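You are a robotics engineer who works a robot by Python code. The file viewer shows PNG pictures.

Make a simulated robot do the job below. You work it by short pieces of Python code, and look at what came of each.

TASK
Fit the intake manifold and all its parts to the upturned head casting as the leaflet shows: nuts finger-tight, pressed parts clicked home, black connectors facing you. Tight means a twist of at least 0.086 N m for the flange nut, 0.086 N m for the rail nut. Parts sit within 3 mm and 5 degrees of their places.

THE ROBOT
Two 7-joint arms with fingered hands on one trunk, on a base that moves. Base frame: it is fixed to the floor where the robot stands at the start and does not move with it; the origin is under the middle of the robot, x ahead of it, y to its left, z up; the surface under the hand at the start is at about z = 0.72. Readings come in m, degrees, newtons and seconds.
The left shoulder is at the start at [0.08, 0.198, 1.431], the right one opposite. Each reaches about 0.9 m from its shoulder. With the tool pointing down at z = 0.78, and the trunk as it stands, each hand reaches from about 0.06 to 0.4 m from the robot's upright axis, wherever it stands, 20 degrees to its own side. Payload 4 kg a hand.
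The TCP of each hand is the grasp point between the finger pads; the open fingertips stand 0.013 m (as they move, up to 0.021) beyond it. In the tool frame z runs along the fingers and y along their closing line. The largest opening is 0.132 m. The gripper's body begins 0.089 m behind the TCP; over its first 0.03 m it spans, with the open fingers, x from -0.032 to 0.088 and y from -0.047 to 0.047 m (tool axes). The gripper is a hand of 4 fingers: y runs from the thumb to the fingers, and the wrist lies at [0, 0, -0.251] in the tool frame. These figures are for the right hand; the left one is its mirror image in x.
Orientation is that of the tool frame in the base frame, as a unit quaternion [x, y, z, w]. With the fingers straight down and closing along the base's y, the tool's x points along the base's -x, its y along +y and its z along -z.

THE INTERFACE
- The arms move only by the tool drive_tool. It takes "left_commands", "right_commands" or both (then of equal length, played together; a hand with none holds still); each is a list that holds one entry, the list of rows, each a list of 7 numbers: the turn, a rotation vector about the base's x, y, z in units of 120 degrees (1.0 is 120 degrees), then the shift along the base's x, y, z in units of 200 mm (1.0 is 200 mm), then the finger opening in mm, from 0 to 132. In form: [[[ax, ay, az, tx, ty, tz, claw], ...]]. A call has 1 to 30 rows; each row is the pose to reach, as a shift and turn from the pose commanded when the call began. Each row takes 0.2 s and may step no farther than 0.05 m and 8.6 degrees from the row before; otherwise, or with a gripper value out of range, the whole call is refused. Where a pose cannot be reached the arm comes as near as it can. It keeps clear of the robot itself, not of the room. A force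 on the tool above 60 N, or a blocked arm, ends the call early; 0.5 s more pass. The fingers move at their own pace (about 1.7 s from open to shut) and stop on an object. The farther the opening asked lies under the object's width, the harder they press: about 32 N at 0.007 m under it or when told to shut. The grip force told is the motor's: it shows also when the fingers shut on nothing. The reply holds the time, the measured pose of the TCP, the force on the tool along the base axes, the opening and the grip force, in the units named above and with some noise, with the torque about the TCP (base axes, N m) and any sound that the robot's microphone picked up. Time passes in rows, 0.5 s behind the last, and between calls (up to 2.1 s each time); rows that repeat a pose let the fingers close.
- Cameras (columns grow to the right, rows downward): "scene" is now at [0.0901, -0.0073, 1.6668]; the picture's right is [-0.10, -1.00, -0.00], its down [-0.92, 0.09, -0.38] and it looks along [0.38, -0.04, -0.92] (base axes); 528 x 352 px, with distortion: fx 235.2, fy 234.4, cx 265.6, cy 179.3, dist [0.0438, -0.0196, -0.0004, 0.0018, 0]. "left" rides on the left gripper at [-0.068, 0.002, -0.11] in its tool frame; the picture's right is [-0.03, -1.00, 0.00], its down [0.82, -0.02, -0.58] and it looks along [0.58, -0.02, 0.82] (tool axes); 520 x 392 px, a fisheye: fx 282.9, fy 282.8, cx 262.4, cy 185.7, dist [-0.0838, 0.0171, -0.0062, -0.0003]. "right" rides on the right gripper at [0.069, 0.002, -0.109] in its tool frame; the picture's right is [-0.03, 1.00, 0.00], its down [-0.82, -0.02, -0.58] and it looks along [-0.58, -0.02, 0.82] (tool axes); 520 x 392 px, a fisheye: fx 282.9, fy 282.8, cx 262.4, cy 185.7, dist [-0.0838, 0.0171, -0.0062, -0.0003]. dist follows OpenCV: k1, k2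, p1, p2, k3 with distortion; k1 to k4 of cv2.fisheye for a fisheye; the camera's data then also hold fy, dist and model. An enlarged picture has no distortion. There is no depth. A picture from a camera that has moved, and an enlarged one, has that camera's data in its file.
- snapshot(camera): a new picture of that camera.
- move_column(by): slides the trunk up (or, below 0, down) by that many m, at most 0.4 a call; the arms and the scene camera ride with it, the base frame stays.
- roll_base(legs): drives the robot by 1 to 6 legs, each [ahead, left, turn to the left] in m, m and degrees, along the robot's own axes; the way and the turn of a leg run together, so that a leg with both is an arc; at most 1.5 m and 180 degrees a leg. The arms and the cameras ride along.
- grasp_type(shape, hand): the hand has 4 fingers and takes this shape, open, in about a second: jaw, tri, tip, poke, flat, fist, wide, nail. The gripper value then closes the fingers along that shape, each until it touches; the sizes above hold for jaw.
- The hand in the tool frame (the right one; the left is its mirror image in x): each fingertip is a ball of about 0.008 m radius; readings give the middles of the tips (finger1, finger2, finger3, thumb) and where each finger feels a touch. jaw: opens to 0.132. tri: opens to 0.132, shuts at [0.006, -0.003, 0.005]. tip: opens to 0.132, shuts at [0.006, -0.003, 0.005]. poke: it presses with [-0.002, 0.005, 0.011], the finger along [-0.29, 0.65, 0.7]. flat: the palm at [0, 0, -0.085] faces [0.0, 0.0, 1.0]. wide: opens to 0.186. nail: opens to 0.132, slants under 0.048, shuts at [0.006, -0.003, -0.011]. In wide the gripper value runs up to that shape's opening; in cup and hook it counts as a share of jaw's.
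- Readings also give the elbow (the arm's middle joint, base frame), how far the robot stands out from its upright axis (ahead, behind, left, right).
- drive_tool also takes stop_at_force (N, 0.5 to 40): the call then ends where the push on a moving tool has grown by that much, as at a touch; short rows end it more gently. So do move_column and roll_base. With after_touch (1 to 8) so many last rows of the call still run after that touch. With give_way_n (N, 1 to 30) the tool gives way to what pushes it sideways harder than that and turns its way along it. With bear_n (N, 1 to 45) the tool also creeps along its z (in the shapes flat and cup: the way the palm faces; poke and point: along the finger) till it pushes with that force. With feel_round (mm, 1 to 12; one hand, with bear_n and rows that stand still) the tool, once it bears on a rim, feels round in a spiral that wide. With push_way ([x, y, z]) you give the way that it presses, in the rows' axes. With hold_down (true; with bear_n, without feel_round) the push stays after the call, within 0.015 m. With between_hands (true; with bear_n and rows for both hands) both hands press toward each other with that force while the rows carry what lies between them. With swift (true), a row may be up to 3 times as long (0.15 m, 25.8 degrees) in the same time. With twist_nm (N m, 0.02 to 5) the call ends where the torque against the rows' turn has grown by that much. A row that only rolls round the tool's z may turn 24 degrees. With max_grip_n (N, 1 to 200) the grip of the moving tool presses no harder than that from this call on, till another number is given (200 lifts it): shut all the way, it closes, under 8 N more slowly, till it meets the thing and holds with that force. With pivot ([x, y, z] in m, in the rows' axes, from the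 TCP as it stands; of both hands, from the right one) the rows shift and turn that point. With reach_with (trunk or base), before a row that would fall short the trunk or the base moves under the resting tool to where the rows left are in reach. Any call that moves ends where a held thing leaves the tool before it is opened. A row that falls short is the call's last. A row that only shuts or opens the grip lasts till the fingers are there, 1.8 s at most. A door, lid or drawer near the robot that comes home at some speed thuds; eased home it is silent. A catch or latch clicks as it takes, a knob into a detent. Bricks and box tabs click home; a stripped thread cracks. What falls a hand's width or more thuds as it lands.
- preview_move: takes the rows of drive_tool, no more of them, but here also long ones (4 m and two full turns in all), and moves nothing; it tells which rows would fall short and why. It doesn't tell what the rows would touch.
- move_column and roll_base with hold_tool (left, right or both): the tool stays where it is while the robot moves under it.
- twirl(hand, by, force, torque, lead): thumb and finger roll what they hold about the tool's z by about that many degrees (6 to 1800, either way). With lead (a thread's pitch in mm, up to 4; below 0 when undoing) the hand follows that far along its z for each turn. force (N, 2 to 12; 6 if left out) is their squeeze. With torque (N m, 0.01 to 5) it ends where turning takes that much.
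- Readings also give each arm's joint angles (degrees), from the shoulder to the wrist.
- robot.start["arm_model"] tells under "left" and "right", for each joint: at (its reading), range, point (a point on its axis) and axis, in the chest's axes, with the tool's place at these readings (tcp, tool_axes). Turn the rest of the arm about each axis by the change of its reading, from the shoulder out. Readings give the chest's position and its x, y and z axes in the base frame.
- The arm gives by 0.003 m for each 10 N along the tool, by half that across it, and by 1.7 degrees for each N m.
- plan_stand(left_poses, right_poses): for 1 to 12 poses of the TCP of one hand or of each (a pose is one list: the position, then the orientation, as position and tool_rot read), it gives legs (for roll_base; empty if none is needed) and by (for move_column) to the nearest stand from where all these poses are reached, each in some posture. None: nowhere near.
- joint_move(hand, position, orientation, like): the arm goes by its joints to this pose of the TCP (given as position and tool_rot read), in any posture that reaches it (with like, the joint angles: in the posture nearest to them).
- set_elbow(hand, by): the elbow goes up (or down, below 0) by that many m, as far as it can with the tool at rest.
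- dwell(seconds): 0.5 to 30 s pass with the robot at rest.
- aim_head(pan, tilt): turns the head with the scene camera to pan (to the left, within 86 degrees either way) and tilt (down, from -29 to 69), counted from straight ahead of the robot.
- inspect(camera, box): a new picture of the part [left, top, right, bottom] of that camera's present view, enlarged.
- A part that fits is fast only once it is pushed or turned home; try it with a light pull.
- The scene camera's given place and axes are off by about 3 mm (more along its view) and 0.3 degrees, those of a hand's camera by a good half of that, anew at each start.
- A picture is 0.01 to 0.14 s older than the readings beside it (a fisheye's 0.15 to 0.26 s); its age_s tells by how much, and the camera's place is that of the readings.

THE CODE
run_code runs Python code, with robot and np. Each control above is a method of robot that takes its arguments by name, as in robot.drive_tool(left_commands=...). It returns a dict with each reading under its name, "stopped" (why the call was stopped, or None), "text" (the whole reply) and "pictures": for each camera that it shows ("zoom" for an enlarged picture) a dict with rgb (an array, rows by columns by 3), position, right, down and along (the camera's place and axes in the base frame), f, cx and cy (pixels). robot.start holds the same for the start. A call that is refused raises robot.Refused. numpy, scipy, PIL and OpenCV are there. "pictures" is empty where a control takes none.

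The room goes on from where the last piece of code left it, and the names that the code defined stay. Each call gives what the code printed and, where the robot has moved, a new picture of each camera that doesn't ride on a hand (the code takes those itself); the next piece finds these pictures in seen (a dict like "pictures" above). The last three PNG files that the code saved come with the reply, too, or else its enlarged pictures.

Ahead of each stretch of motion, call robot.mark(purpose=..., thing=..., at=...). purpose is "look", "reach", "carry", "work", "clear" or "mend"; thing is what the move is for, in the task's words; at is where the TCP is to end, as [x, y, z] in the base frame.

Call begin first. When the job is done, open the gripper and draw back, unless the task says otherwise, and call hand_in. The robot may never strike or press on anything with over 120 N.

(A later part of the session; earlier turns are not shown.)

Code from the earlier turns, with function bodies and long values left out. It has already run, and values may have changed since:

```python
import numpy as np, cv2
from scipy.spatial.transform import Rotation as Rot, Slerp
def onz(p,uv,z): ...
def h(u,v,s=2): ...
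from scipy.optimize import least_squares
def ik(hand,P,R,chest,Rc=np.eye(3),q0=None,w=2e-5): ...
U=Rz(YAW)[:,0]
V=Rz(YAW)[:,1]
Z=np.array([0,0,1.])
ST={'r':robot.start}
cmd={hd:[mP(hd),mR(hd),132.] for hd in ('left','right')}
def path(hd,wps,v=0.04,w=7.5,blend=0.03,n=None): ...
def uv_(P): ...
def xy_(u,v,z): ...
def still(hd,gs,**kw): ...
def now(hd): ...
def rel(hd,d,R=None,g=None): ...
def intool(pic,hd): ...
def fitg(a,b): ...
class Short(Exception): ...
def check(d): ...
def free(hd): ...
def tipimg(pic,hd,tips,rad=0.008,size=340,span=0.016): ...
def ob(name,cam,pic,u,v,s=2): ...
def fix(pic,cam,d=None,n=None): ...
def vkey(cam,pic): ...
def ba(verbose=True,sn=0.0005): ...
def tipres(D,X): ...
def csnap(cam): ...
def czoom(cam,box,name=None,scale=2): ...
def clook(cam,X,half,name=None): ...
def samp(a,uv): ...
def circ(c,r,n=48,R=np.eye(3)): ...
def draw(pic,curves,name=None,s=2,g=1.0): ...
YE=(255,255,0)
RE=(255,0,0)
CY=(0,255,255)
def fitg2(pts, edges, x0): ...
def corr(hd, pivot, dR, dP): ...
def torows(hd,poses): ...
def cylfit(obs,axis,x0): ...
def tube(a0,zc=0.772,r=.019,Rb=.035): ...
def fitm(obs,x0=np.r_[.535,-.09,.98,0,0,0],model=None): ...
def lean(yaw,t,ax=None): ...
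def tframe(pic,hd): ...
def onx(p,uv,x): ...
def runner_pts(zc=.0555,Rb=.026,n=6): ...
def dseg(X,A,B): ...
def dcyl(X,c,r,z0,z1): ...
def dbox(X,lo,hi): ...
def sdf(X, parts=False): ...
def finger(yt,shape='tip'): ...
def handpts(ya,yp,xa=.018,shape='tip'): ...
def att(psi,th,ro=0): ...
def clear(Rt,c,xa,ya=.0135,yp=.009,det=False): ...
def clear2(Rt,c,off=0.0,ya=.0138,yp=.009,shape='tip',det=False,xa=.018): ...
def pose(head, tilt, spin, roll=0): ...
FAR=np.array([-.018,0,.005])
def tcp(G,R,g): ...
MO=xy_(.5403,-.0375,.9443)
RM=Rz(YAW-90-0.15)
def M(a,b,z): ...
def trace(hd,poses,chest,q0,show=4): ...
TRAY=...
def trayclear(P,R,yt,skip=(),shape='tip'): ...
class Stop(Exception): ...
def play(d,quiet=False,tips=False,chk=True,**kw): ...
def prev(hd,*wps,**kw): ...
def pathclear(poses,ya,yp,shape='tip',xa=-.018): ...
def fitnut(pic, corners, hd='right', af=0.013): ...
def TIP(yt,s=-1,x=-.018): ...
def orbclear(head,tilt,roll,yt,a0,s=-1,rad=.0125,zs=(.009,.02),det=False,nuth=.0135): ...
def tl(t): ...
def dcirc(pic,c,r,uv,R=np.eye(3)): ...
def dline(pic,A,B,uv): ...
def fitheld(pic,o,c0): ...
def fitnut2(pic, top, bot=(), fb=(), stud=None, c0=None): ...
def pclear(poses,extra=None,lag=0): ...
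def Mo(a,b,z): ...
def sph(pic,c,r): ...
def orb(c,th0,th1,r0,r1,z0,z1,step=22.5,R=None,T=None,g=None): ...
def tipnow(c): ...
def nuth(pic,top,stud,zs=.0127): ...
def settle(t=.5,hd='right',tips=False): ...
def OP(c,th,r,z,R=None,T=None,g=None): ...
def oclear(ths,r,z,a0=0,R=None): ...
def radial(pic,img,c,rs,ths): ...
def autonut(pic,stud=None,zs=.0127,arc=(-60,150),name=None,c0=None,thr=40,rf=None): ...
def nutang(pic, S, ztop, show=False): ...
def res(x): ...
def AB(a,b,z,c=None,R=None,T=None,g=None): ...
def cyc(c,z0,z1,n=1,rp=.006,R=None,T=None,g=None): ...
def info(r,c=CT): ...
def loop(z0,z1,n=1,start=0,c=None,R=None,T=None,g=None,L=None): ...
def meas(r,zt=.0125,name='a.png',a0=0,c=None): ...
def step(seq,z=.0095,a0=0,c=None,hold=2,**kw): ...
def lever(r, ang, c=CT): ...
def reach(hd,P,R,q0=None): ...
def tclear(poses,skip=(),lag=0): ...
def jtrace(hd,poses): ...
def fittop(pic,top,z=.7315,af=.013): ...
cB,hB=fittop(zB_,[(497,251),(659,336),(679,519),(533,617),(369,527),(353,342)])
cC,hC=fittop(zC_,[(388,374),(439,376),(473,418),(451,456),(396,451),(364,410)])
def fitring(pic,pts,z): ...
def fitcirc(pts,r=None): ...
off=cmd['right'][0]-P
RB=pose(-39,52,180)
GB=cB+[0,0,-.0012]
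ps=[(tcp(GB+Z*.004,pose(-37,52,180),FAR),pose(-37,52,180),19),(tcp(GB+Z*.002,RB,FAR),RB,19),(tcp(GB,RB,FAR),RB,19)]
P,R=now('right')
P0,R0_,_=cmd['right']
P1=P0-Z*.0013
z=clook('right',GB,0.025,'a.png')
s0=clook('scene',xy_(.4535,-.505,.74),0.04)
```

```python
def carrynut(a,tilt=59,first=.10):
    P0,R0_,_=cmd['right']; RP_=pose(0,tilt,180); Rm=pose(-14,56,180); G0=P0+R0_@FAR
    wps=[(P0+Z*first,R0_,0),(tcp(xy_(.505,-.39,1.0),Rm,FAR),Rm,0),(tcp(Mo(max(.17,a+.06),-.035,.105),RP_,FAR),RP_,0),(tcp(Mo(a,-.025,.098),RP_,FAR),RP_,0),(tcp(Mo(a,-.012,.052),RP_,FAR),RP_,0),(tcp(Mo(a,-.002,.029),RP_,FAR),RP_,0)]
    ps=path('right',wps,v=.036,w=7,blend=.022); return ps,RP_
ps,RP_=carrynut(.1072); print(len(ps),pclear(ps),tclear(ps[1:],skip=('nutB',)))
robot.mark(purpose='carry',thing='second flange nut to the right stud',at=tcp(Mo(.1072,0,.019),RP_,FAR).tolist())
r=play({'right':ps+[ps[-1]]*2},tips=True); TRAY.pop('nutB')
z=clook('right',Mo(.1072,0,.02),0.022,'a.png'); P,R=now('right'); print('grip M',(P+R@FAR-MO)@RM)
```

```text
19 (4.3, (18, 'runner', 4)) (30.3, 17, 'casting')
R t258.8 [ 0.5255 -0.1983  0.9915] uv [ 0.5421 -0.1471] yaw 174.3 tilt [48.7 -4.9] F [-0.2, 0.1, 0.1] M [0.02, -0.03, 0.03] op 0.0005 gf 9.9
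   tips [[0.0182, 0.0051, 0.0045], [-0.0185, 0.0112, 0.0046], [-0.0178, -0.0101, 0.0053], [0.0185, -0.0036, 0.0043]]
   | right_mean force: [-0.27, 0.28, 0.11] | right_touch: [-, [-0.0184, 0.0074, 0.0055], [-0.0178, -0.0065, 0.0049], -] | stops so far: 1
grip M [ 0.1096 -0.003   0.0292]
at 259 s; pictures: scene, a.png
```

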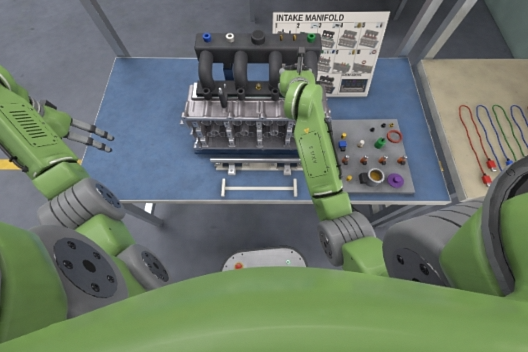

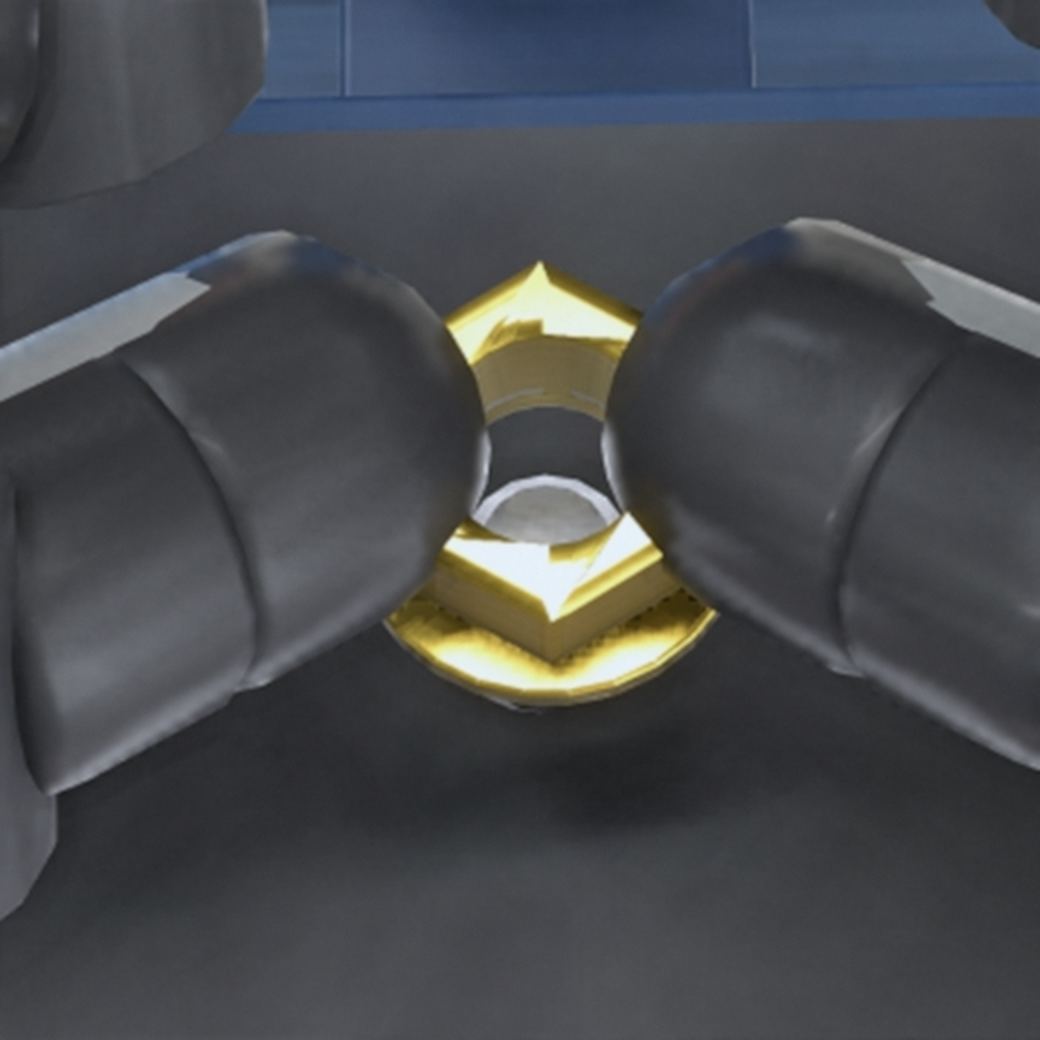

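```python
c,Rn=fitheld(z,dict(far=(541,261),near=(553,621),edges=[(5,(447,322)),(0,(641,314)),(3,(438,556)),(2,(663,558))],nearb=(555,662),ft=[(550,694),(395,620),(706,615)],fb=[(550,708)],bt=[(545,335),(550,545)]),P+R@FAR)
def studfit(pic,pts,zs=.0125,r=.003):
    W=np.array([onz(pic,h(*q),MO[2]+zs) for q in pts]); s=least_squares(lambda x:np.linalg.norm(W[:,:2]-x,axis=1)-r,W[:,:2].mean(0)-U[:2]*.002,x_scale=.001); S=np.r_[s.x,MO[2]+zs]; print('stud',(S-MO)@RM); return S
S=studfit(z,[(547,488),(500,505),(595,505),(485,525),(610,524)])
```

```text
top [ 0.1109 -0.0039  0.0287] bottom [ 0.1108 -0.0026  0.0181] axis deg [ 0.7384 -7.1295] res 2.377594944856645
stud [ 0.1106 -0.0026  0.0125]
at 259 s; pictures: none, as the robot has not moved
```

```python
P0,R0_,_=cmd['right']
ps=[(P0+RM@np.array([-.0002,.0003*k/4,0])-Z*dz,R0_,0) for k,dz in ((1,.003),(2,.0058),(3,.008),(4,.0095))]
r=play({'right':ps},tips=True,stop_at_force=4); P,R=now('right'); print('grip M',(P+R@FAR-MO)@RM)
z=clook('right',Mo(.1072,0,.016),0.022,'a.png')
```

```text
R t260.1 [ 0.5259 -0.1984  0.9833] uv [ 0.5425 -0.1471] yaw 174.3 tilt [48.7 -4.9] F [-0.6, 0.2, -0.1] M [0.02, -0.01, 0.04] op 0.0005 gf 10.5
   tips [[0.0182, 0.0051, 0.0045], [-0.0185, 0.0112, 0.0046], [-0.0178, -0.0101, 0.0053], [0.0185, -0.0036, 0.0043]]
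   | right_touch: [-, [-0.0176, 0.0078, 0.005], [-0.0178, -0.0056, 0.0046], -] | stops so far: 1
grip M [ 0.1096 -0.0026  0.0211]
at 260 s; pictures: scene, a.png
```

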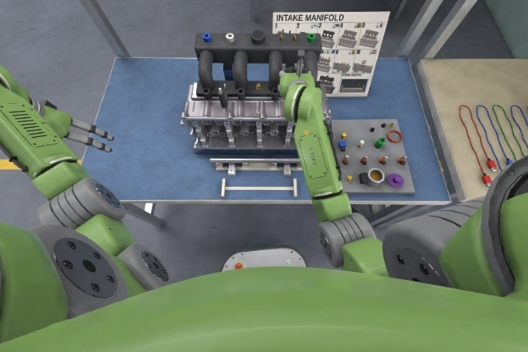

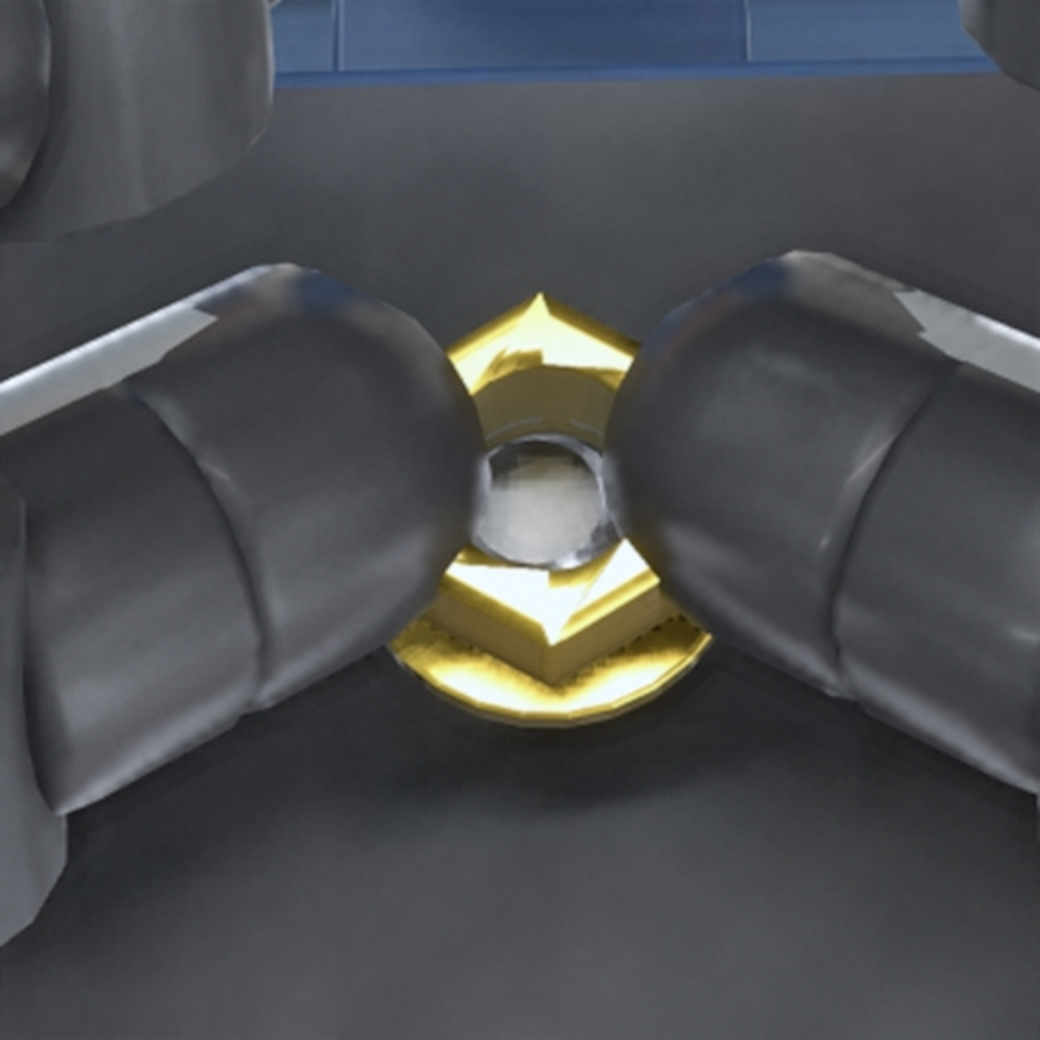

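```python
P0,R0_,_=cmd['right']; G0=P0+R0_@FAR; R1=Rot.from_rotvec(-V*np.radians(3)).as_matrix()@R0_
ps=[(P0-Z*.002,R0_,0),(P0-Z*.002+RM[:,0]*.0004,R0_,9),(tcp(G0-Z*.002+RM[:,0]*.0007,R1,FAR),R1,15)]
robot.mark(purpose='clear',thing='second flange nut',at=ps[-1][0].tolist())
r=play({'right':ps+[ps[-1]]},tips=True,chk=False); P,R=now('right'); print('grip M',(P+R@FAR-MO)@RM)
z=clook('right',Mo(.1072,0,.014),0.022,'a.png')
```

```text
R t261.7 [ 0.5213 -0.1966  0.9851] uv [ 0.5377 -0.1458] yaw 174.2 tilt [50.5 -5.3] F [-7.9, 3.2, 5.4] M [-0.28, -0.15, -0.33] op 0.0159 gf 0.1
   tips [[0.0177, 0.0138, 0.0041], [-0.0178, 0.0148, 0.0045], [-0.0174, -0.0146, 0.0044], [0.0184, -0.0149, 0.0056]]
   | stops so far: 1
grip M [ 0.1084 -0.0062  0.0226]
at 262 s; pictures: scene, a.png
```

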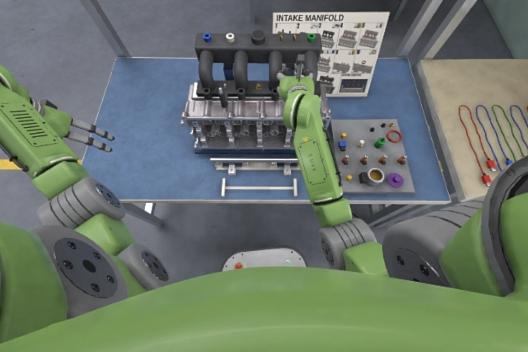

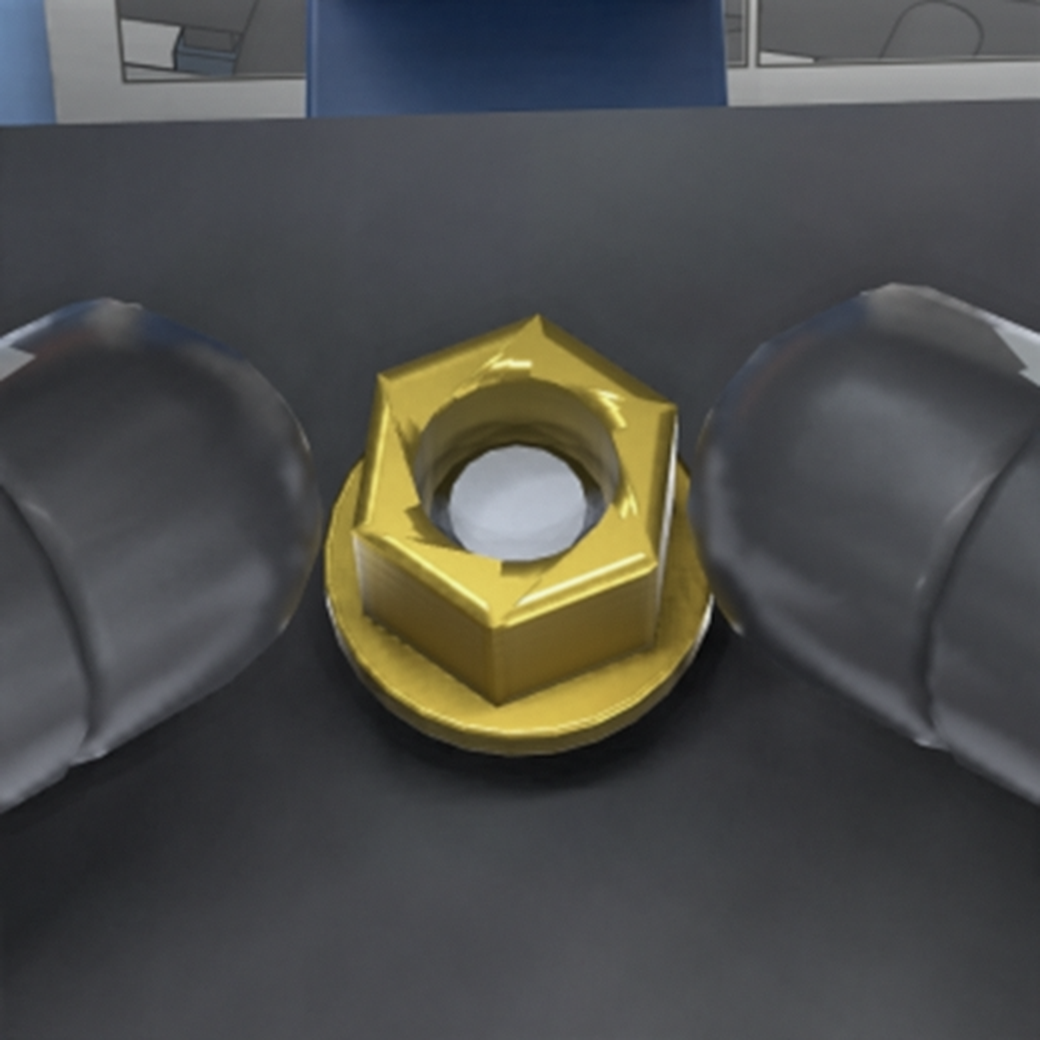

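```python
out=[]
for hdg in (-44,-48,-52,-56,-60):
  for t in (46,50):
    for roll in (0,-3,-6):
      for lat in (-.001,0,.001):
        R=pose(hdg,t,180,roll); P=tcp(cC+[0,0,-.0005]+R[:,1]*lat,R,FAR); o=trayclear(P,R,.0175,skip=('nutC',)); o.pop('tray',None); out.append((min(o.values()),hdg,t,roll,lat,o))
out.sort(key=lambda o:-o[0])
for roll in (0,-3,-6):
    for o in [o for o in out if o[3]==roll][:3]: print(o)
```

```text
(np.float64(0.5), -44, 46, 0, -0.001, {'bnut2': np.float64(0.5), 'ring': np.float64(0.9), 'bnut1': np.float64(30.7)})
(np.float64(0.4), -44, 46, 0, 0, {'bnut2': np.float64(0.4), 'ring': np.float64(0.8), 'bnut1': np.float64(30.7)})
(np.float64(0.4), -44, 46, 0, 0.001, {'bnut2': np.float64(0.4), 'ring': np.float64(0.5), 'bnut1': np.float64(30.8)})
(np.float64(1.1), -48, 46, -3, -0.001, {'bnut2': np.float64(1.1), 'ring': np.float64(1.2), 'bnut1': np.float64(31.4)})
(np.float64(0.9), -48, 46, -3, 0, {'ring': np.float64(0.9), 'bnut2': np.float64(1.0), 'bnut1': np.float64(31.4)})
(np.float64(0.6), -48, 46, -3, 0.001, {'ring': np.float64(0.6), 'bnut2': np.float64(0.9), 'bnut1': np.float64(31.3)})
(np.float64(1.5), -52, 46, -6, -0.001, {'ring': np.float64(1.5), 'bnut2': np.float64(2.1), 'bnut1': np.float64(32.7)})
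(np.float64(1.2), -52, 46, -6, 0, {'ring': np.float64(1.2), 'bnut2': np.float64(1.7), 'bnut1': np.float64(32.5)})
(np.float64(1.2), -52, 50, -6, -0.001, {'ring': np.float64(1.2), 'bnut2': np.float64(1.2), 'nip': np.float64(27.8)})
at 262 s; pictures: none, as the robot has not moved
```

```python
RC=pose(-50,49,180,-3); GC=cC+[0,0,-.0005]
print(trayclear(tcp(GC,RC,FAR),RC,.0165,skip=('nutC',)),reach('right',tcp(GC,RC,FAR),RC))
P0,R0_,_=cmd['right']; Rm=pose(-25,54,180)
wps=[(P0+RM@np.array([0,-.011,.011]),R0_,15),(P0+RM@np.array([0,-.016,.06]),R0_,15),(tcp(Mo(.15,-.025,.105),R0_,FAR),R0_,17),(tcp(xy_(.52,-.42,1.0),Rm,FAR),Rm,17),(tcp(GC+Z*.11-RC[:,2]*.01,RC,FAR),RC,17),(tcp(GC+Z*.016,RC,FAR),RC,17)]
ps=path('right',wps[:2],v=.02,blend=.006,n=4); sv=cmd['right']; cmd['right']=list(ps[-1]); ps+=path('right',wps[2:],v=.04,w=7,blend=.025); cmd['right']=sv
ps[2]=(P0+RM@np.array([0,-.0145,.042]),R0_,15); ps[3]=(P0+RM@np.array([.001,-.017,.064]),R0_,15)
print(len(ps),pclear(ps[1:]),tclear(ps)); print([np.round((p[0]-P0)@RM*1e3) for p in ps[:7]])
robot.mark(purpose='reach',thing='third flange nut',at=tcp(GC,RC,FAR).tolist())
r=play({'right':ps+[ps[-1]]*2},tips=True); P,R=now('right'); print('grip',uv_(P+R@FAR),'nut',uv_(cC))
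z=clook('right',GC,0.035); draw(z,[(P+R@FAR-Z*.016,YE),(circ(cC,.0075),CY)],'a.png')
```

```text
{'ring': np.float64(0.6), 'bnut2': np.float64(1.0), 'tray': np.float64(2.1), 'nip': np.float64(29.5)} (array([ 27.,  31.,   5.,  35., 126.,  40., -44.]), np.float64(0.0))
21 (10.8, (0, 'runner', 2)) (8.0, 20, 'nutC')
[array([ -0., -10.,  12.]), array([  0., -13.,  28.]), array([  0., -15.,  42.]), array([  1., -17.,  64.]), array([ 18., -19.,  71.]), array([ 52., -22.,  83.]), array([ 89., -22.,  77.])]
R t266.4 [ 0.4921 -0.6309  0.7633] uv [ 0.5503 -0.5808] yaw 124.4 tilt [ 22.9 -36.7] F [-1.3, 0.2, -0.1] M [0.01, 0.01, 0.03] op 0.0176 gf 0.1
   tips [[0.0177, 0.0154, 0.0056], [-0.0175, 0.0162, 0.005], [-0.018, -0.016, 0.0048], [0.019, -0.0159, 0.0051]]
   | right_mean force: [-0.12, -0.25, -0.42] | stops so far: 1
grip [ 0.5445 -0.5752  0.7464] nut [ 0.5445 -0.574   0.7315]
at 266 s; pictures: scene, a.png
```

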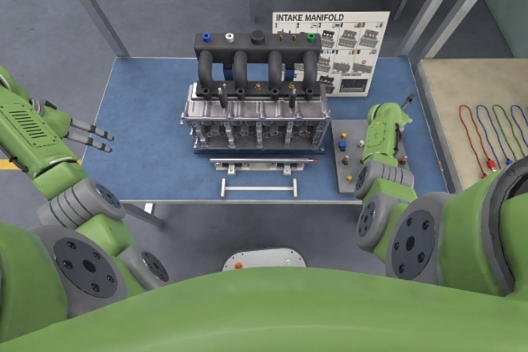

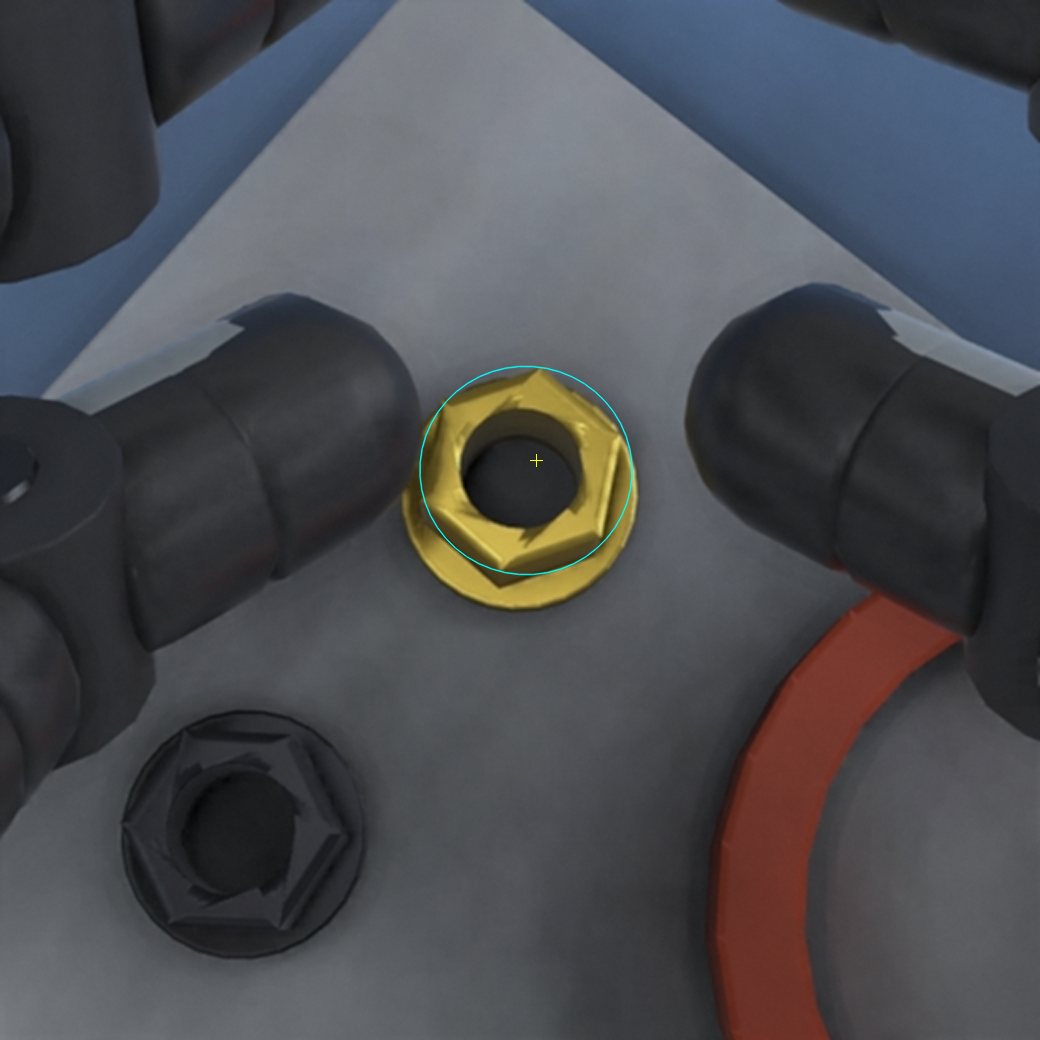

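```python
cN2,hN2=fittop(z,[(290,737),(346,832),(285,932),(170,922),(122,822),(187,727)]); fittop(z,[(290,737),(346,832),(285,932),(170,922),(122,822),(187,727)],None)
cC,hC=fittop(z,[(541,368),(624,436),(606,538),(502,572),(422,501),(442,402)])
P,R=now('right'); G=P+R@FAR; d=cC-G-R[:,1]*.0007; d[2]=0; print(uv_(d))
P0,R0_,_=cmd['right']; dz=G[2]-.7300
ps=[(P0+d*k-Z*dz*f,R0_,17) for k,f in ((.7,.25),(1,.55),(1,.82),(1,1))]
r=play({'right':ps},tips=True,stop_at_force=3); P,R=now('right'); print('grip',uv_(P+R@FAR))
z=clook('right',GC,0.035,'a.png')
```

```text
top [ 0.5442 -0.5423  0.7315] corner heading -1523.4 res 2.7
top [ 0.5442 -0.5422  0.7314] corner heading -83.4 res 2.7
top [ 0.5447 -0.5739  0.7315] corner heading -421.7 res 1.1
[0.0007 0.0017 0.    ]
R t267.7 [ 0.494  -0.6288  0.7477] uv [ 0.552  -0.5786] yaw 124.4 tilt [ 22.9 -36.7] F [-0.1, 0.0, 0.2] M [-0.01, 0.0, 0.0] op 0.0176 gf 0.1
   tips [[0.0177, 0.0154, 0.0056], [-0.0175, 0.0162, 0.005], [-0.018, -0.016, 0.0048], [0.019, -0.0159, 0.0051]]
   | stops so far: 1
grip [ 0.5462 -0.5729  0.7309]
at 268 s; pictures: scene, a.png
```

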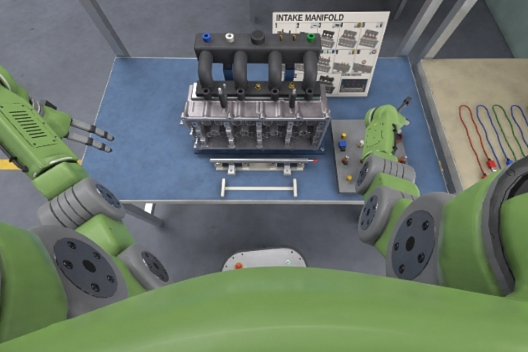

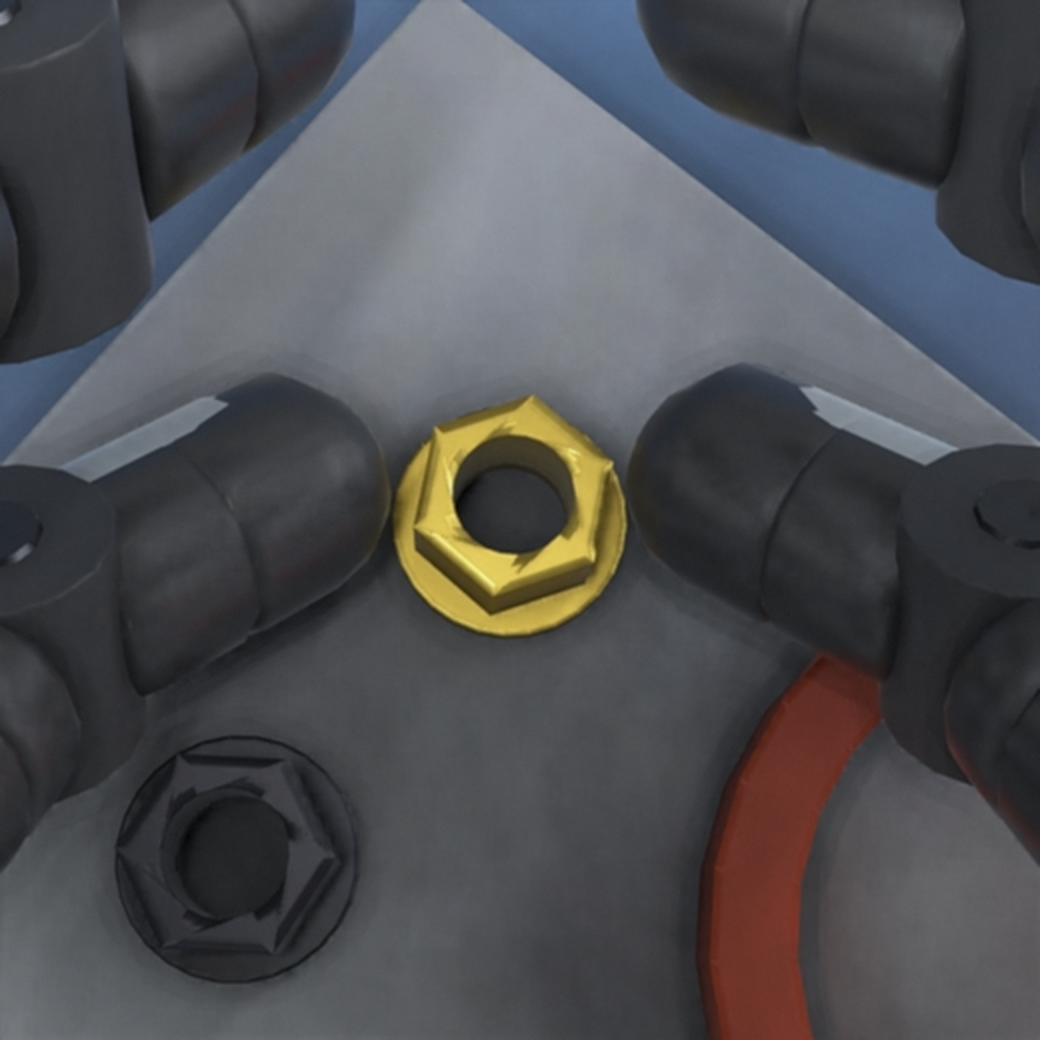

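```python
r=still('right',[0],max_grip_n=10,tips=True,chk=False)
assert r.get('right_touch') and r['right_touch'][1] and r['right_touch'][2]
P0,R0_,_=cmd['right']; a=-.1072; RP_=pose(0,58,180,-1); Rm=pose(-22,54,180)
wps=[(P0+Z*.10,R0_,0),(tcp(xy_(.51,-.42,1.0),Rm,FAR),Rm,0),(tcp(Mo(.17,-.03,.125),RP_,FAR),RP_,0),(tcp(Mo(a+.03,-.028,.115),RP_,FAR),RP_,0),(tcp(Mo(a,-.022,.09),RP_,FAR),RP_,0),(tcp(Mo(a,-.012,.052),RP_,FAR),RP_,0),(tcp(Mo(a,-.001,.029),RP_,FAR),RP_,0)]
ps=path('right',wps,v=.038,w=7,blend=.02); c1=pclear(ps); print(len(ps),c1,tclear(ps[1:],skip=('nutC',))); assert c1[0]>2
robot.mark(purpose='carry',thing='third flange nut to the left stud',at=tcp(Mo(a,0,.019),RP_,FAR).tolist())
r=play({'right':ps+[ps[-1]]*2},tips=True); TRAY.pop('nutC')
z=clook('right',Mo(a,0,.02),0.022,'a.png'); P,R=now('right'); print('grip M',(P+R@FAR-MO)@RM)
```

```text
R t269.2 [ 0.4942 -0.629   0.7481] uv [ 0.5522 -0.5787] yaw 124.4 tilt [ 22.9 -36.7] F [0.0, -0.1, -0.2] M [0.04, 0.02, 0.0] op 0.0039 gf 10.1
   tips [[0.018, 0.0052, 0.0042], [-0.0179, 0.0111, 0.0053], [-0.018, -0.0124, 0.0047], [0.0182, -0.0051, 0.0043]]
   | right_mean force: [-0.34, 0.05, 0.24] | right_touch: [-, [-0.02, 0.0071, 0.0061], [-0.019, -0.0066, 0.0051], -] | stops so far: 1
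26 (3.7, (25, 'runner', 16)) (30.2, 24, 'casting')
R t275.0 [0.5461 0.0166 0.994 ] uv [0.542  0.0689] yaw 174.2 tilt [48.2 -5.5] F [-0.6, -0.1, 0.4] M [0.02, 0.0, -0.01] op 0.0001 gf 10.1
   tips [[0.0179, 0.0056, 0.0052], [-0.0181, 0.005, 0.0047], [-0.0183, -0.0046, 0.0038], [0.0181, -0.0049, 0.0045]]
   | right_mean force: [0.22, 0.21, 0.07] | stops so far: 1
grip M [-0.1061 -0.0039  0.0318]
at 275 s; pictures: scene, a.png
```

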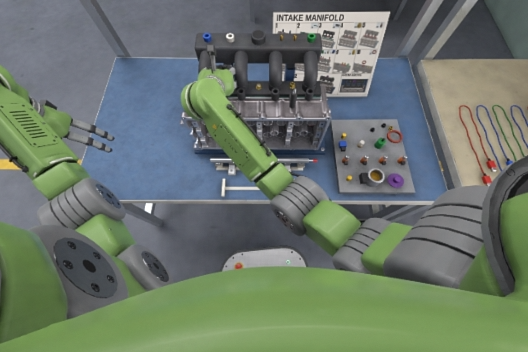

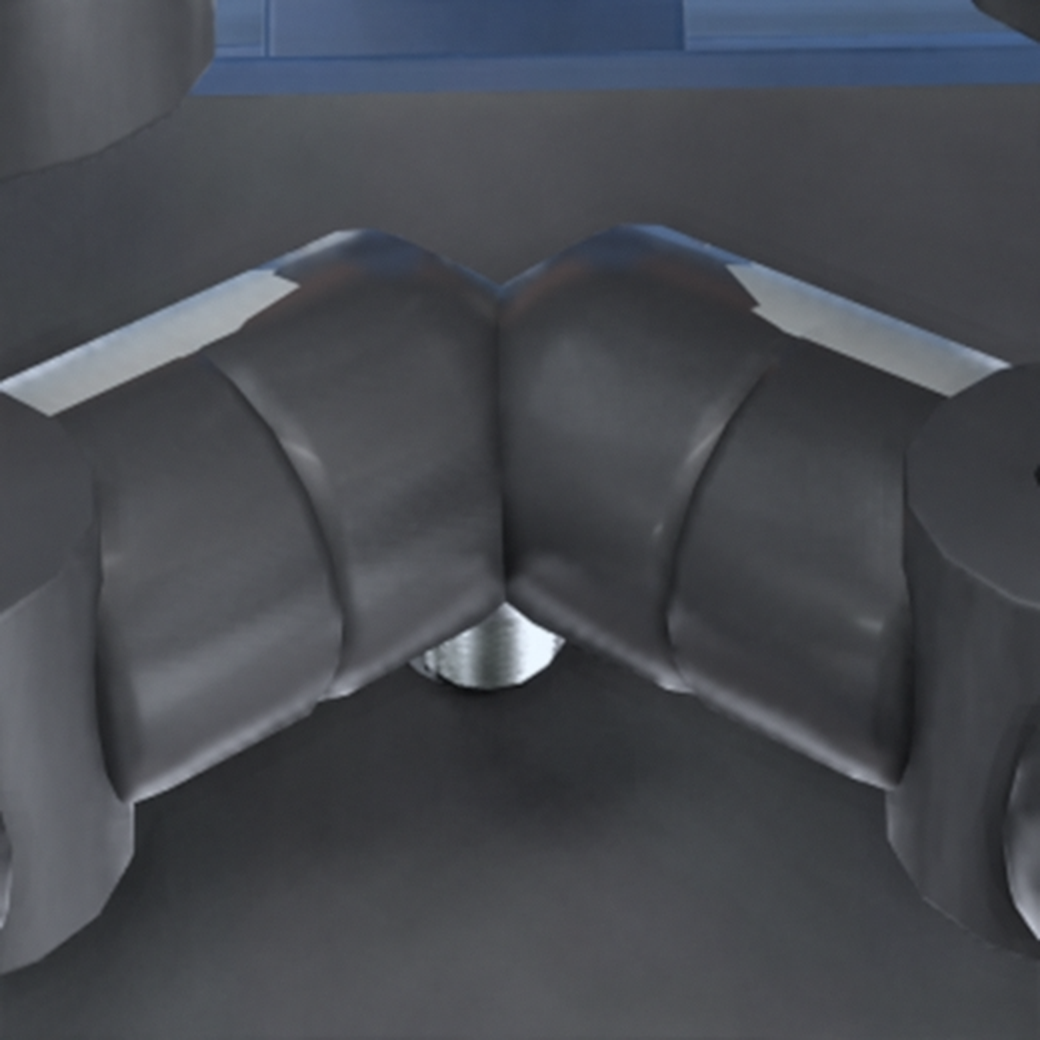

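```python
print(r['text'].split('head pan')[1])
s=clook('scene',xy_(.46,-.47,.73),0.2,'a.png'); s1=clook('scene',xy_(.53,-.55,.73),0.07,'b.png'); s2=clook('scene',xy_(.52,-.04,.94),0.26,'c.png')
```

```text
, tilt: [-5.4, 67.5]
stops so far: 1
at 275 s; pictures: a.png, b.png, c.png
```

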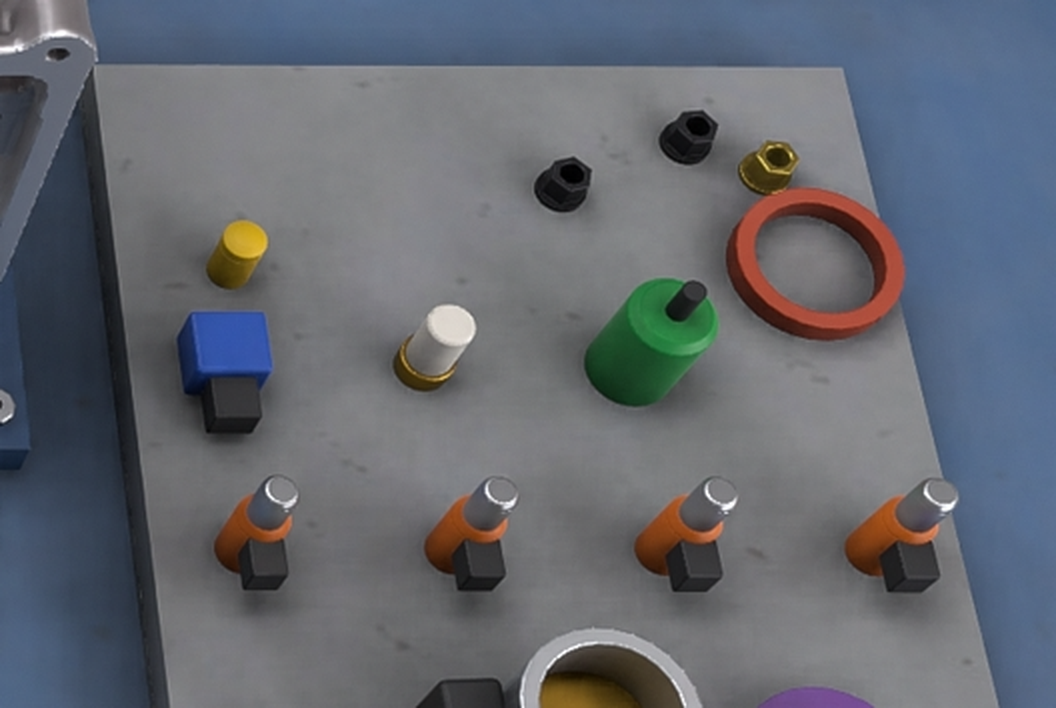

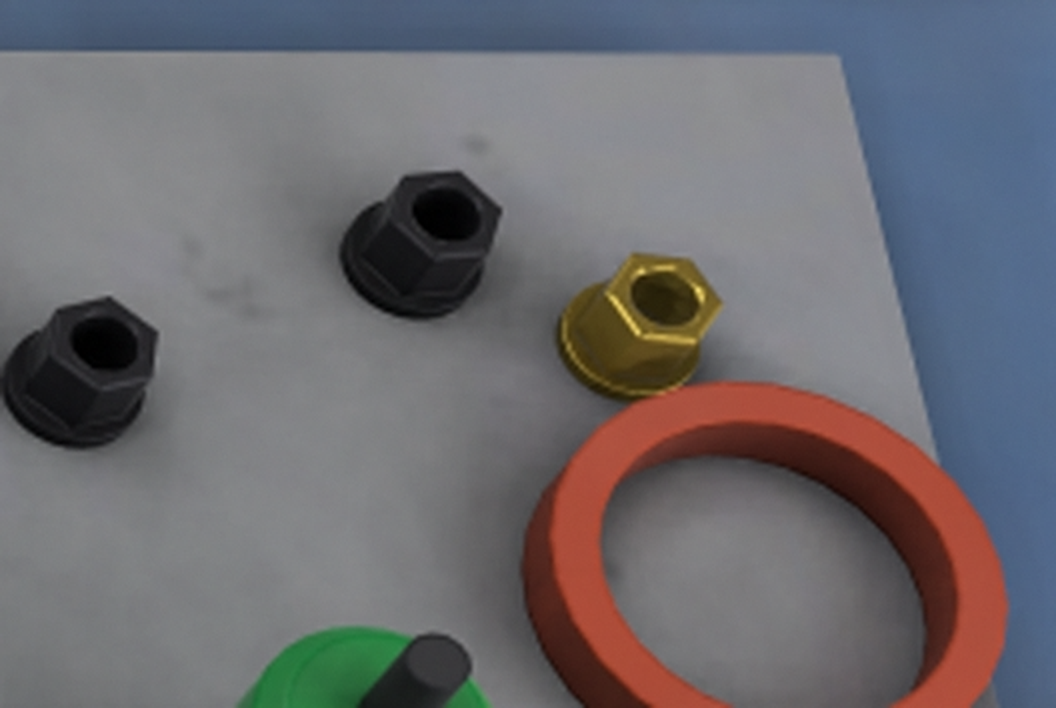

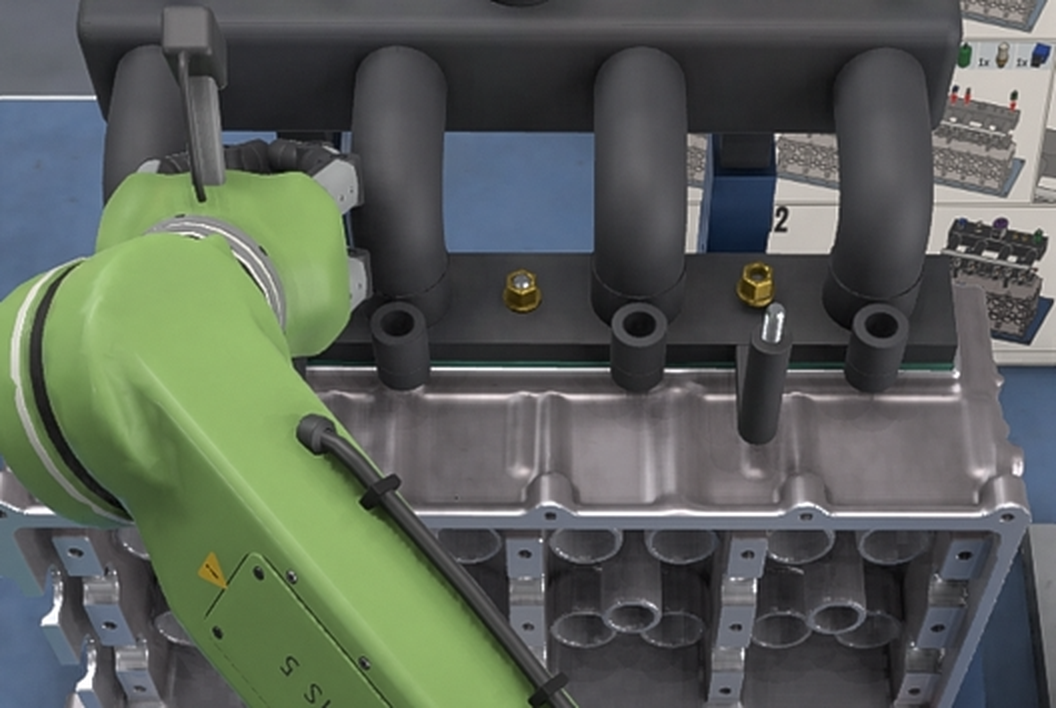

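```python
cC,hC=fittop(s1,[(634,254),(692,259),(724,302),(700,343),(641,338),(606,294)]); cs2,_=fittop(s1,[(403,176),(461,171),(502,209),(486,251),(428,257),(387,218)])
cC=cC+(cN2-cs2); print('C',uv_(cC),hC%60)
rg,rr,_=fitring(s1,[(552,515),(575,455),(640,403),(740,382),(850,405),(950,480),(1005,590),(990,680)],.7285); print('ring',rg+uv_(cN2-cs2),rr)
TRAY['bnut2']=(*uv_(cN2)[:2],.0085,.732); TRAY['ring']=(*(rg+uv_(cN2-cs2))[:2],.029,.7285)
r=ST['r']; ch=np.array(r['chest position']); q0=[29,24,11,38,137,34,-54]
for hdg in (-10,0,10,20):
    R=pose(hdg,50,180); P=tcp(cC-Z*.002,R,FAR); print(hdg,trayclear(P,R,.0165))
    for d in ((0,0,0),(0,0,-.08),(0,0,-.15),(0,-.15,0),(.14,0,0),(.14,0,-.08)):
        q,e=ik('right',P,R,ch+d,np.eye(3),q0); print('    ',d,np.round(q),round(e*1e3,1))
```

```text
top [ 0.5325 -0.5699  0.7315] corner heading 383.7 res 0.8
top [ 0.5455 -0.5436  0.7315] corner heading 394.4 res 1.3
C [ 0.5312 -0.5686  0.7315] 23.714364225936606
ring [ 0.4918 -0.5765  0.7285] 0.02862772030482218
-10 {'bnut2': np.float64(-2.5), 'ring': np.float64(-1.6), 'tray': np.float64(1.5), 'nip': np.float64(16.8)}
     (0, 0, 0) [ 34.  14.  43.   3. 163.   9. -89.] 58.1
     (0, 0, -0.08) [  35.   27.  -12.   83.  163.   64. -121.] 54.0
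     (0, 0, -0.15) [  37.   30.  -12.   93.  163.   80. -130.] 43.0
     (0, -0.15, 0) [ 21. -13.  71.   3. 163.  11. -83.] 25.6
     (0.14, 0, 0) [  42.   10.  -12.   93.  163.   59. -124.] 78.2
     (0.14, 0, -0.08) [  46.   13.  -12.  107.  163.   84. -140.] 65.3
0 {'bnut2': np.float64(-0.2), 'ring': np.float64(1.4), 'tray': np.float64(1.5), 'green': np.float64(16.3)}
     (0, 0, 0) [ 33.  14.  42.   3. 163.   9. -95.] 83.7
     (0, 0, -0.08) [  35.   30.  -12.   83.  163.   73. -134.] 74.9
     (0, 0, -0.15) [  38.   33.  -12.   92.  163.   89. -143.] 61.7
     (0, -0.15, 0) [  20.   14.  -12.   85.  163.   46. -108.] 52.8
     (0.14, 0, 0) [  40.  -23.   80.    3.  163.   11. -101.] 104.0
     (0.14, 0, -0.08) [  50.   19.  -12.  104.  163.   99. -159.] 79.2
10 {'tray': np.float64(1.5), 'bnut2': np.float64(2.3), 'ring': np.float64(4.8), 'green': np.float64(17.4)}
     (0, 0, 0) [ 49.  52.  -8.  11.  79. -50.   3.] 0.0
     (0, 0, -0.08) [  37.   34.  -12.   81.  163.   85. -150.] 92.1
     (0, 0, -0.15) [  40.   37.  -12.   88.  163.  100. -158.] 76.6
     (0, -0.15, 0) [  20.   15.  -12.   86.  163.   55. -120.] 76.2
     (0.14, 0, 0) [ 64.   4.  50.  11.  76. -68.  11.] 0.0
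     (0.14, 0, -0.08) [  51.   23.  -12.  100.  163.  108. -171.] 87.8
20 {'tray': np.float64(1.5), 'ring': np.float64(2.3), 'bnut2': np.float64(5.1), 'green': np.float64(19.3)}
     (0, 0, 0) [ 50.  53. -12.  19.  76. -58.   5.] 15.4
     (0, 0, -0.08) [  39.   39.  -12.   76.  163.   96. -168.] 104.5
     (0, 0, -0.15) [  41.   41.  -12.   83.  163.  107. -171.] 87.3
     (0, -0.15, 0) [  19.  -13.   71.    3.  163.   12. -101.] 101.6
     (0.14, 0, 0) [ 65.  18.  40.   3.  78. -76.   4.] 0.0
     (0.14, 0, -0.08) [  50.   23.  -12.  100.  163.  106. -171.] 103.2
at 275 s; pictures: none, as the robot has not moved
```

```python
free('right')
def prevfull(hd,ps):
    if len(ps)>30: ps=[ps[int(round(i))] for i in np.linspace(0,len(ps)-1,30)]
    return robot.preview_move(**{hd+'_commands':[torows(hd,ps)]})['text']
P0,R0_,_=cmd['right']
for hdg,t in ((12,50),(8,45),(5,35),(5,28),(5,20),(5,10)):
    R=pose(hdg,t,180); P=tcp(cC-Z*.002,R,FAR); Rm=pose(-10,45,180)
    ps=path('right',[(P0+Z*.08-U*.02,R0_,17),(tcp(xy_(.51,-.42,1.03),Rm,FAR),Rm,17),(P+Z*.1,R,17),(P,R,17)])
    q,e=ik('right',P,R,ch,np.eye(3),q0); print(hdg,t,np.round(q),round(e*1e3,1),trayclear(P,R,.0165)); print('   ',prevfull('right',ps)[:420].replace('\n',' | '))
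```

```text
12 50 [ 50.  52. -12.  19.  76. -53.   7.] 2.5 {'tray': np.float64(1.5), 'bnut2': np.float64(2.9), 'ring': np.float64(5.0), 'green': np.float64(17.5)}
    right hand would fall short: row 17, 18, 19, 20, 21, 22, 23, 24, 25 (row 17: joint 5 at its end (1 is at the shoulder); short by 0.011 m and 1.0 degrees; another posture of the arm reaches the last pose; with reach_with the robot looks for a place from which the rows are in reach) | right fingertips at the last pose, as now bent (base frame): [[0.5, -0.621, 0.756], [0.476, -0.623, 0.729], [0.475, -0.613, 0.729], [0.498
8 45 [  32.   19.   43.    3.  163.   28. -114.] 98.5 {'tray': np.float64(1.5), 'bnut2': np.float64(1.8), 'ring': np.float64(4.5), 'green': np.float64(20.4)}
    right hand would fall short: row 18, 19, 20, 21, 22, 23, 24, 25 (row 18: joint 5 at its end (1 is at the shoulder); short by 0.037 m and 3.0 degrees; another posture of the arm reaches the last pose; with reach_with the robot looks for a place from which the rows are in reach) | right fingertips at the last pose, as now bent (base frame): [[0.502, -0.623, 0.754], [0.476, -0.623, 0.729], [0.475, -0.613, 0.729], [0.501, 
5 35 [  35.   40.  -12.   56.  163.   68. -140.] 65.6 {'bnut2': np.float64(1.0), 'tray': np.float64(1.5), 'ring': np.float64(4.2), 'green': np.float64(28.1)}
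    right hand would fall short: row 18, 19, 20, 21, 22, 23, 24, 25 (row 18: joint 5 at its end (1 is at the shoulder); short by 0.005 m and 0.0 degrees; another posture of the arm reaches the last pose; with reach_with the robot looks for a place from which the rows are in reach) | right fingertips at the last pose, as now bent (base frame): [[0.506, -0.624, 0.749], [0.476, -0.623, 0.729], [0.476, -0.613, 0.729], [0.506, 
5 28 [  35.   45.  -12.   49.  163.   71. -143.] 51.4 {'bnut2': np.float64(1.0), 'tray': np.float64(1.5), 'ring': np.float64(4.7), 'bnut1': np.float64(28.1)}
    right hand would fall short: row 19, 20, 21, 22, 23, 24, 25 (row 19: joint 5 at its end (1 is at the shoulder); short by 0.005 m and 0.0 degrees; the last pose is in reach with the trunk moved by -0.15 m; with reach_with the robot looks for a place from which the rows are in reach) | right fingertips at the last pose, as now bent (base frame): [[0.508, -0.624, 0.745], [0.476, -0.623, 0.729], [0.476, -0.613, 0.729], [0.
5 20 [  36.   51.  -12.   38.  163.   70. -144.] 38.7 {'bnut2': np.float64(1.0), 'tray': np.float64(1.5), 'ring': np.float64(4.8), 'bnut1': np.float64(28.1)}
    right hand would fall short: row 22, 23, 24, 25 (row 22: joint 5 at its end (1 is at the shoulder); short by 0.034 m and 2.0 degrees; the last pose is in reach with the trunk moved by -0.05 m; with reach_with the robot looks for a place from which the rows are in reach) | right fingertips at the last pose, as now bent (base frame): [[0.51, -0.624, 0.741], [0.476, -0.623, 0.729], [0.476, -0.613, 0.729], [0.51, -0.613, 0
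5 10 [  35.   58.  -12.   25.  163.   68. -144.] 36.5 {'bnut2': np.float64(0.3), 'tray': np.float64(1.5), 'ring': np.float64(4.8), 'bnut1': np.float64(28.0)}
    right hand would fall short: row 22, 23, 24, 25 (row 22: joint 5 at its end (1 is at the shoulder); short by 0.012 m and 1.0 degrees; the last pose is in reach with the trunk moved by -0.15 m; with reach_with the robot looks for a place from which the rows are in reach) | right fingertips at the last pose, as now bent (base frame): [[0.511, -0.624, 0.735], [0.476, -0.623, 0.729], [0.476, -0.613, 0.729], [0.511, -0.613,
at 275 s; pictures: scene
```

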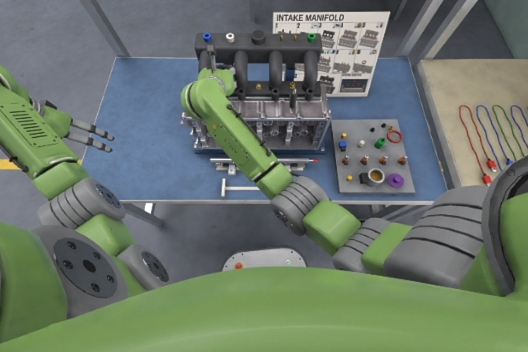

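```python
RC=pose(-42,51,180,0); cT=xy_(.550,-.574,.7315)
print(trayclear(tcp(cT-Z*.0025,RC,FAR),RC,.017),reach('right',tcp(cT,RC,FAR),RC,q0))
P0,R0_,_=cmd['right']; G0=(P0+R0_@FAR-MO)@RM; a=-.1072; Rm=pose(-22,54,180)
wps=[(tcp(Mo(a,-.012,.055),R0_,FAR),R0_,0),(tcp(Mo(a,-.022,.092),R0_,FAR),R0_,0),(tcp(Mo(a+.03,-.028,.112),R0_,FAR),R0_,0),(tcp(Mo(.17,-.03,.115),R0_,FAR),R0_,0),(tcp(xy_(.51,-.42,1.0),Rm,FAR),Rm,0),(tcp(cC+Z*.11,RC,FAR),RC,0),(tcp(cC+Z*.016,RC,FAR),RC,0)]
ps=path('right',wps,v=.04,w=7,blend=.02); c1=pclear(ps); print(len(ps),c1,tclear(ps)); assert c1[0]>2
robot.mark(purpose='mend',thing='third flange nut, slipped against the ring',at=tcp(cC+Z*.007,RC,FAR).tolist())
r=play({'right':ps+[ps[-1]]*2},tips=True); P,R=now('right'); print('grip',uv_(P+R@FAR),'nut',uv_(cC))
z=clook('right',cC,0.035); draw(z,[(P+R@FAR-Z*.016,YE),(circ(cC,.0075),CY),(circ(cC-Z*.009,.0088),CY)],'a.png')
```

```text
{'tray': np.float64(1.0), 'ring': np.float64(1.5), 'bnut2': np.float64(1.5), 'bnut1': np.float64(26.6)} (array([ 30.,  24.,  11.,  37., 141.,  30., -58.]), np.float64(0.0))
24 (14.3, (0, 'runner', 15)) (11.7, 23, 'ring')
R t280.6 [ 0.4825 -0.6259  0.7634] uv [ 0.5403 -0.5768] yaw 132.7 tilt [ 30.2 -32.7] F [-0.3, 0.0, -0.3] M [-0.02, -0.01, 0.02] op 0.0001 gf 9.7
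   tips [[0.0179, 0.0056, 0.0052], [-0.0181, 0.005, 0.0047], [-0.0183, -0.0046, 0.0038], [0.0181, -0.0049, 0.0045]]
   | right_mean force: [-0.02, -0.15, -0.44] | stops so far: 1
grip [ 0.5348 -0.5718  0.7462] nut [ 0.5312 -0.5686  0.7315]
at 281 s; pictures: scene, a.png
```

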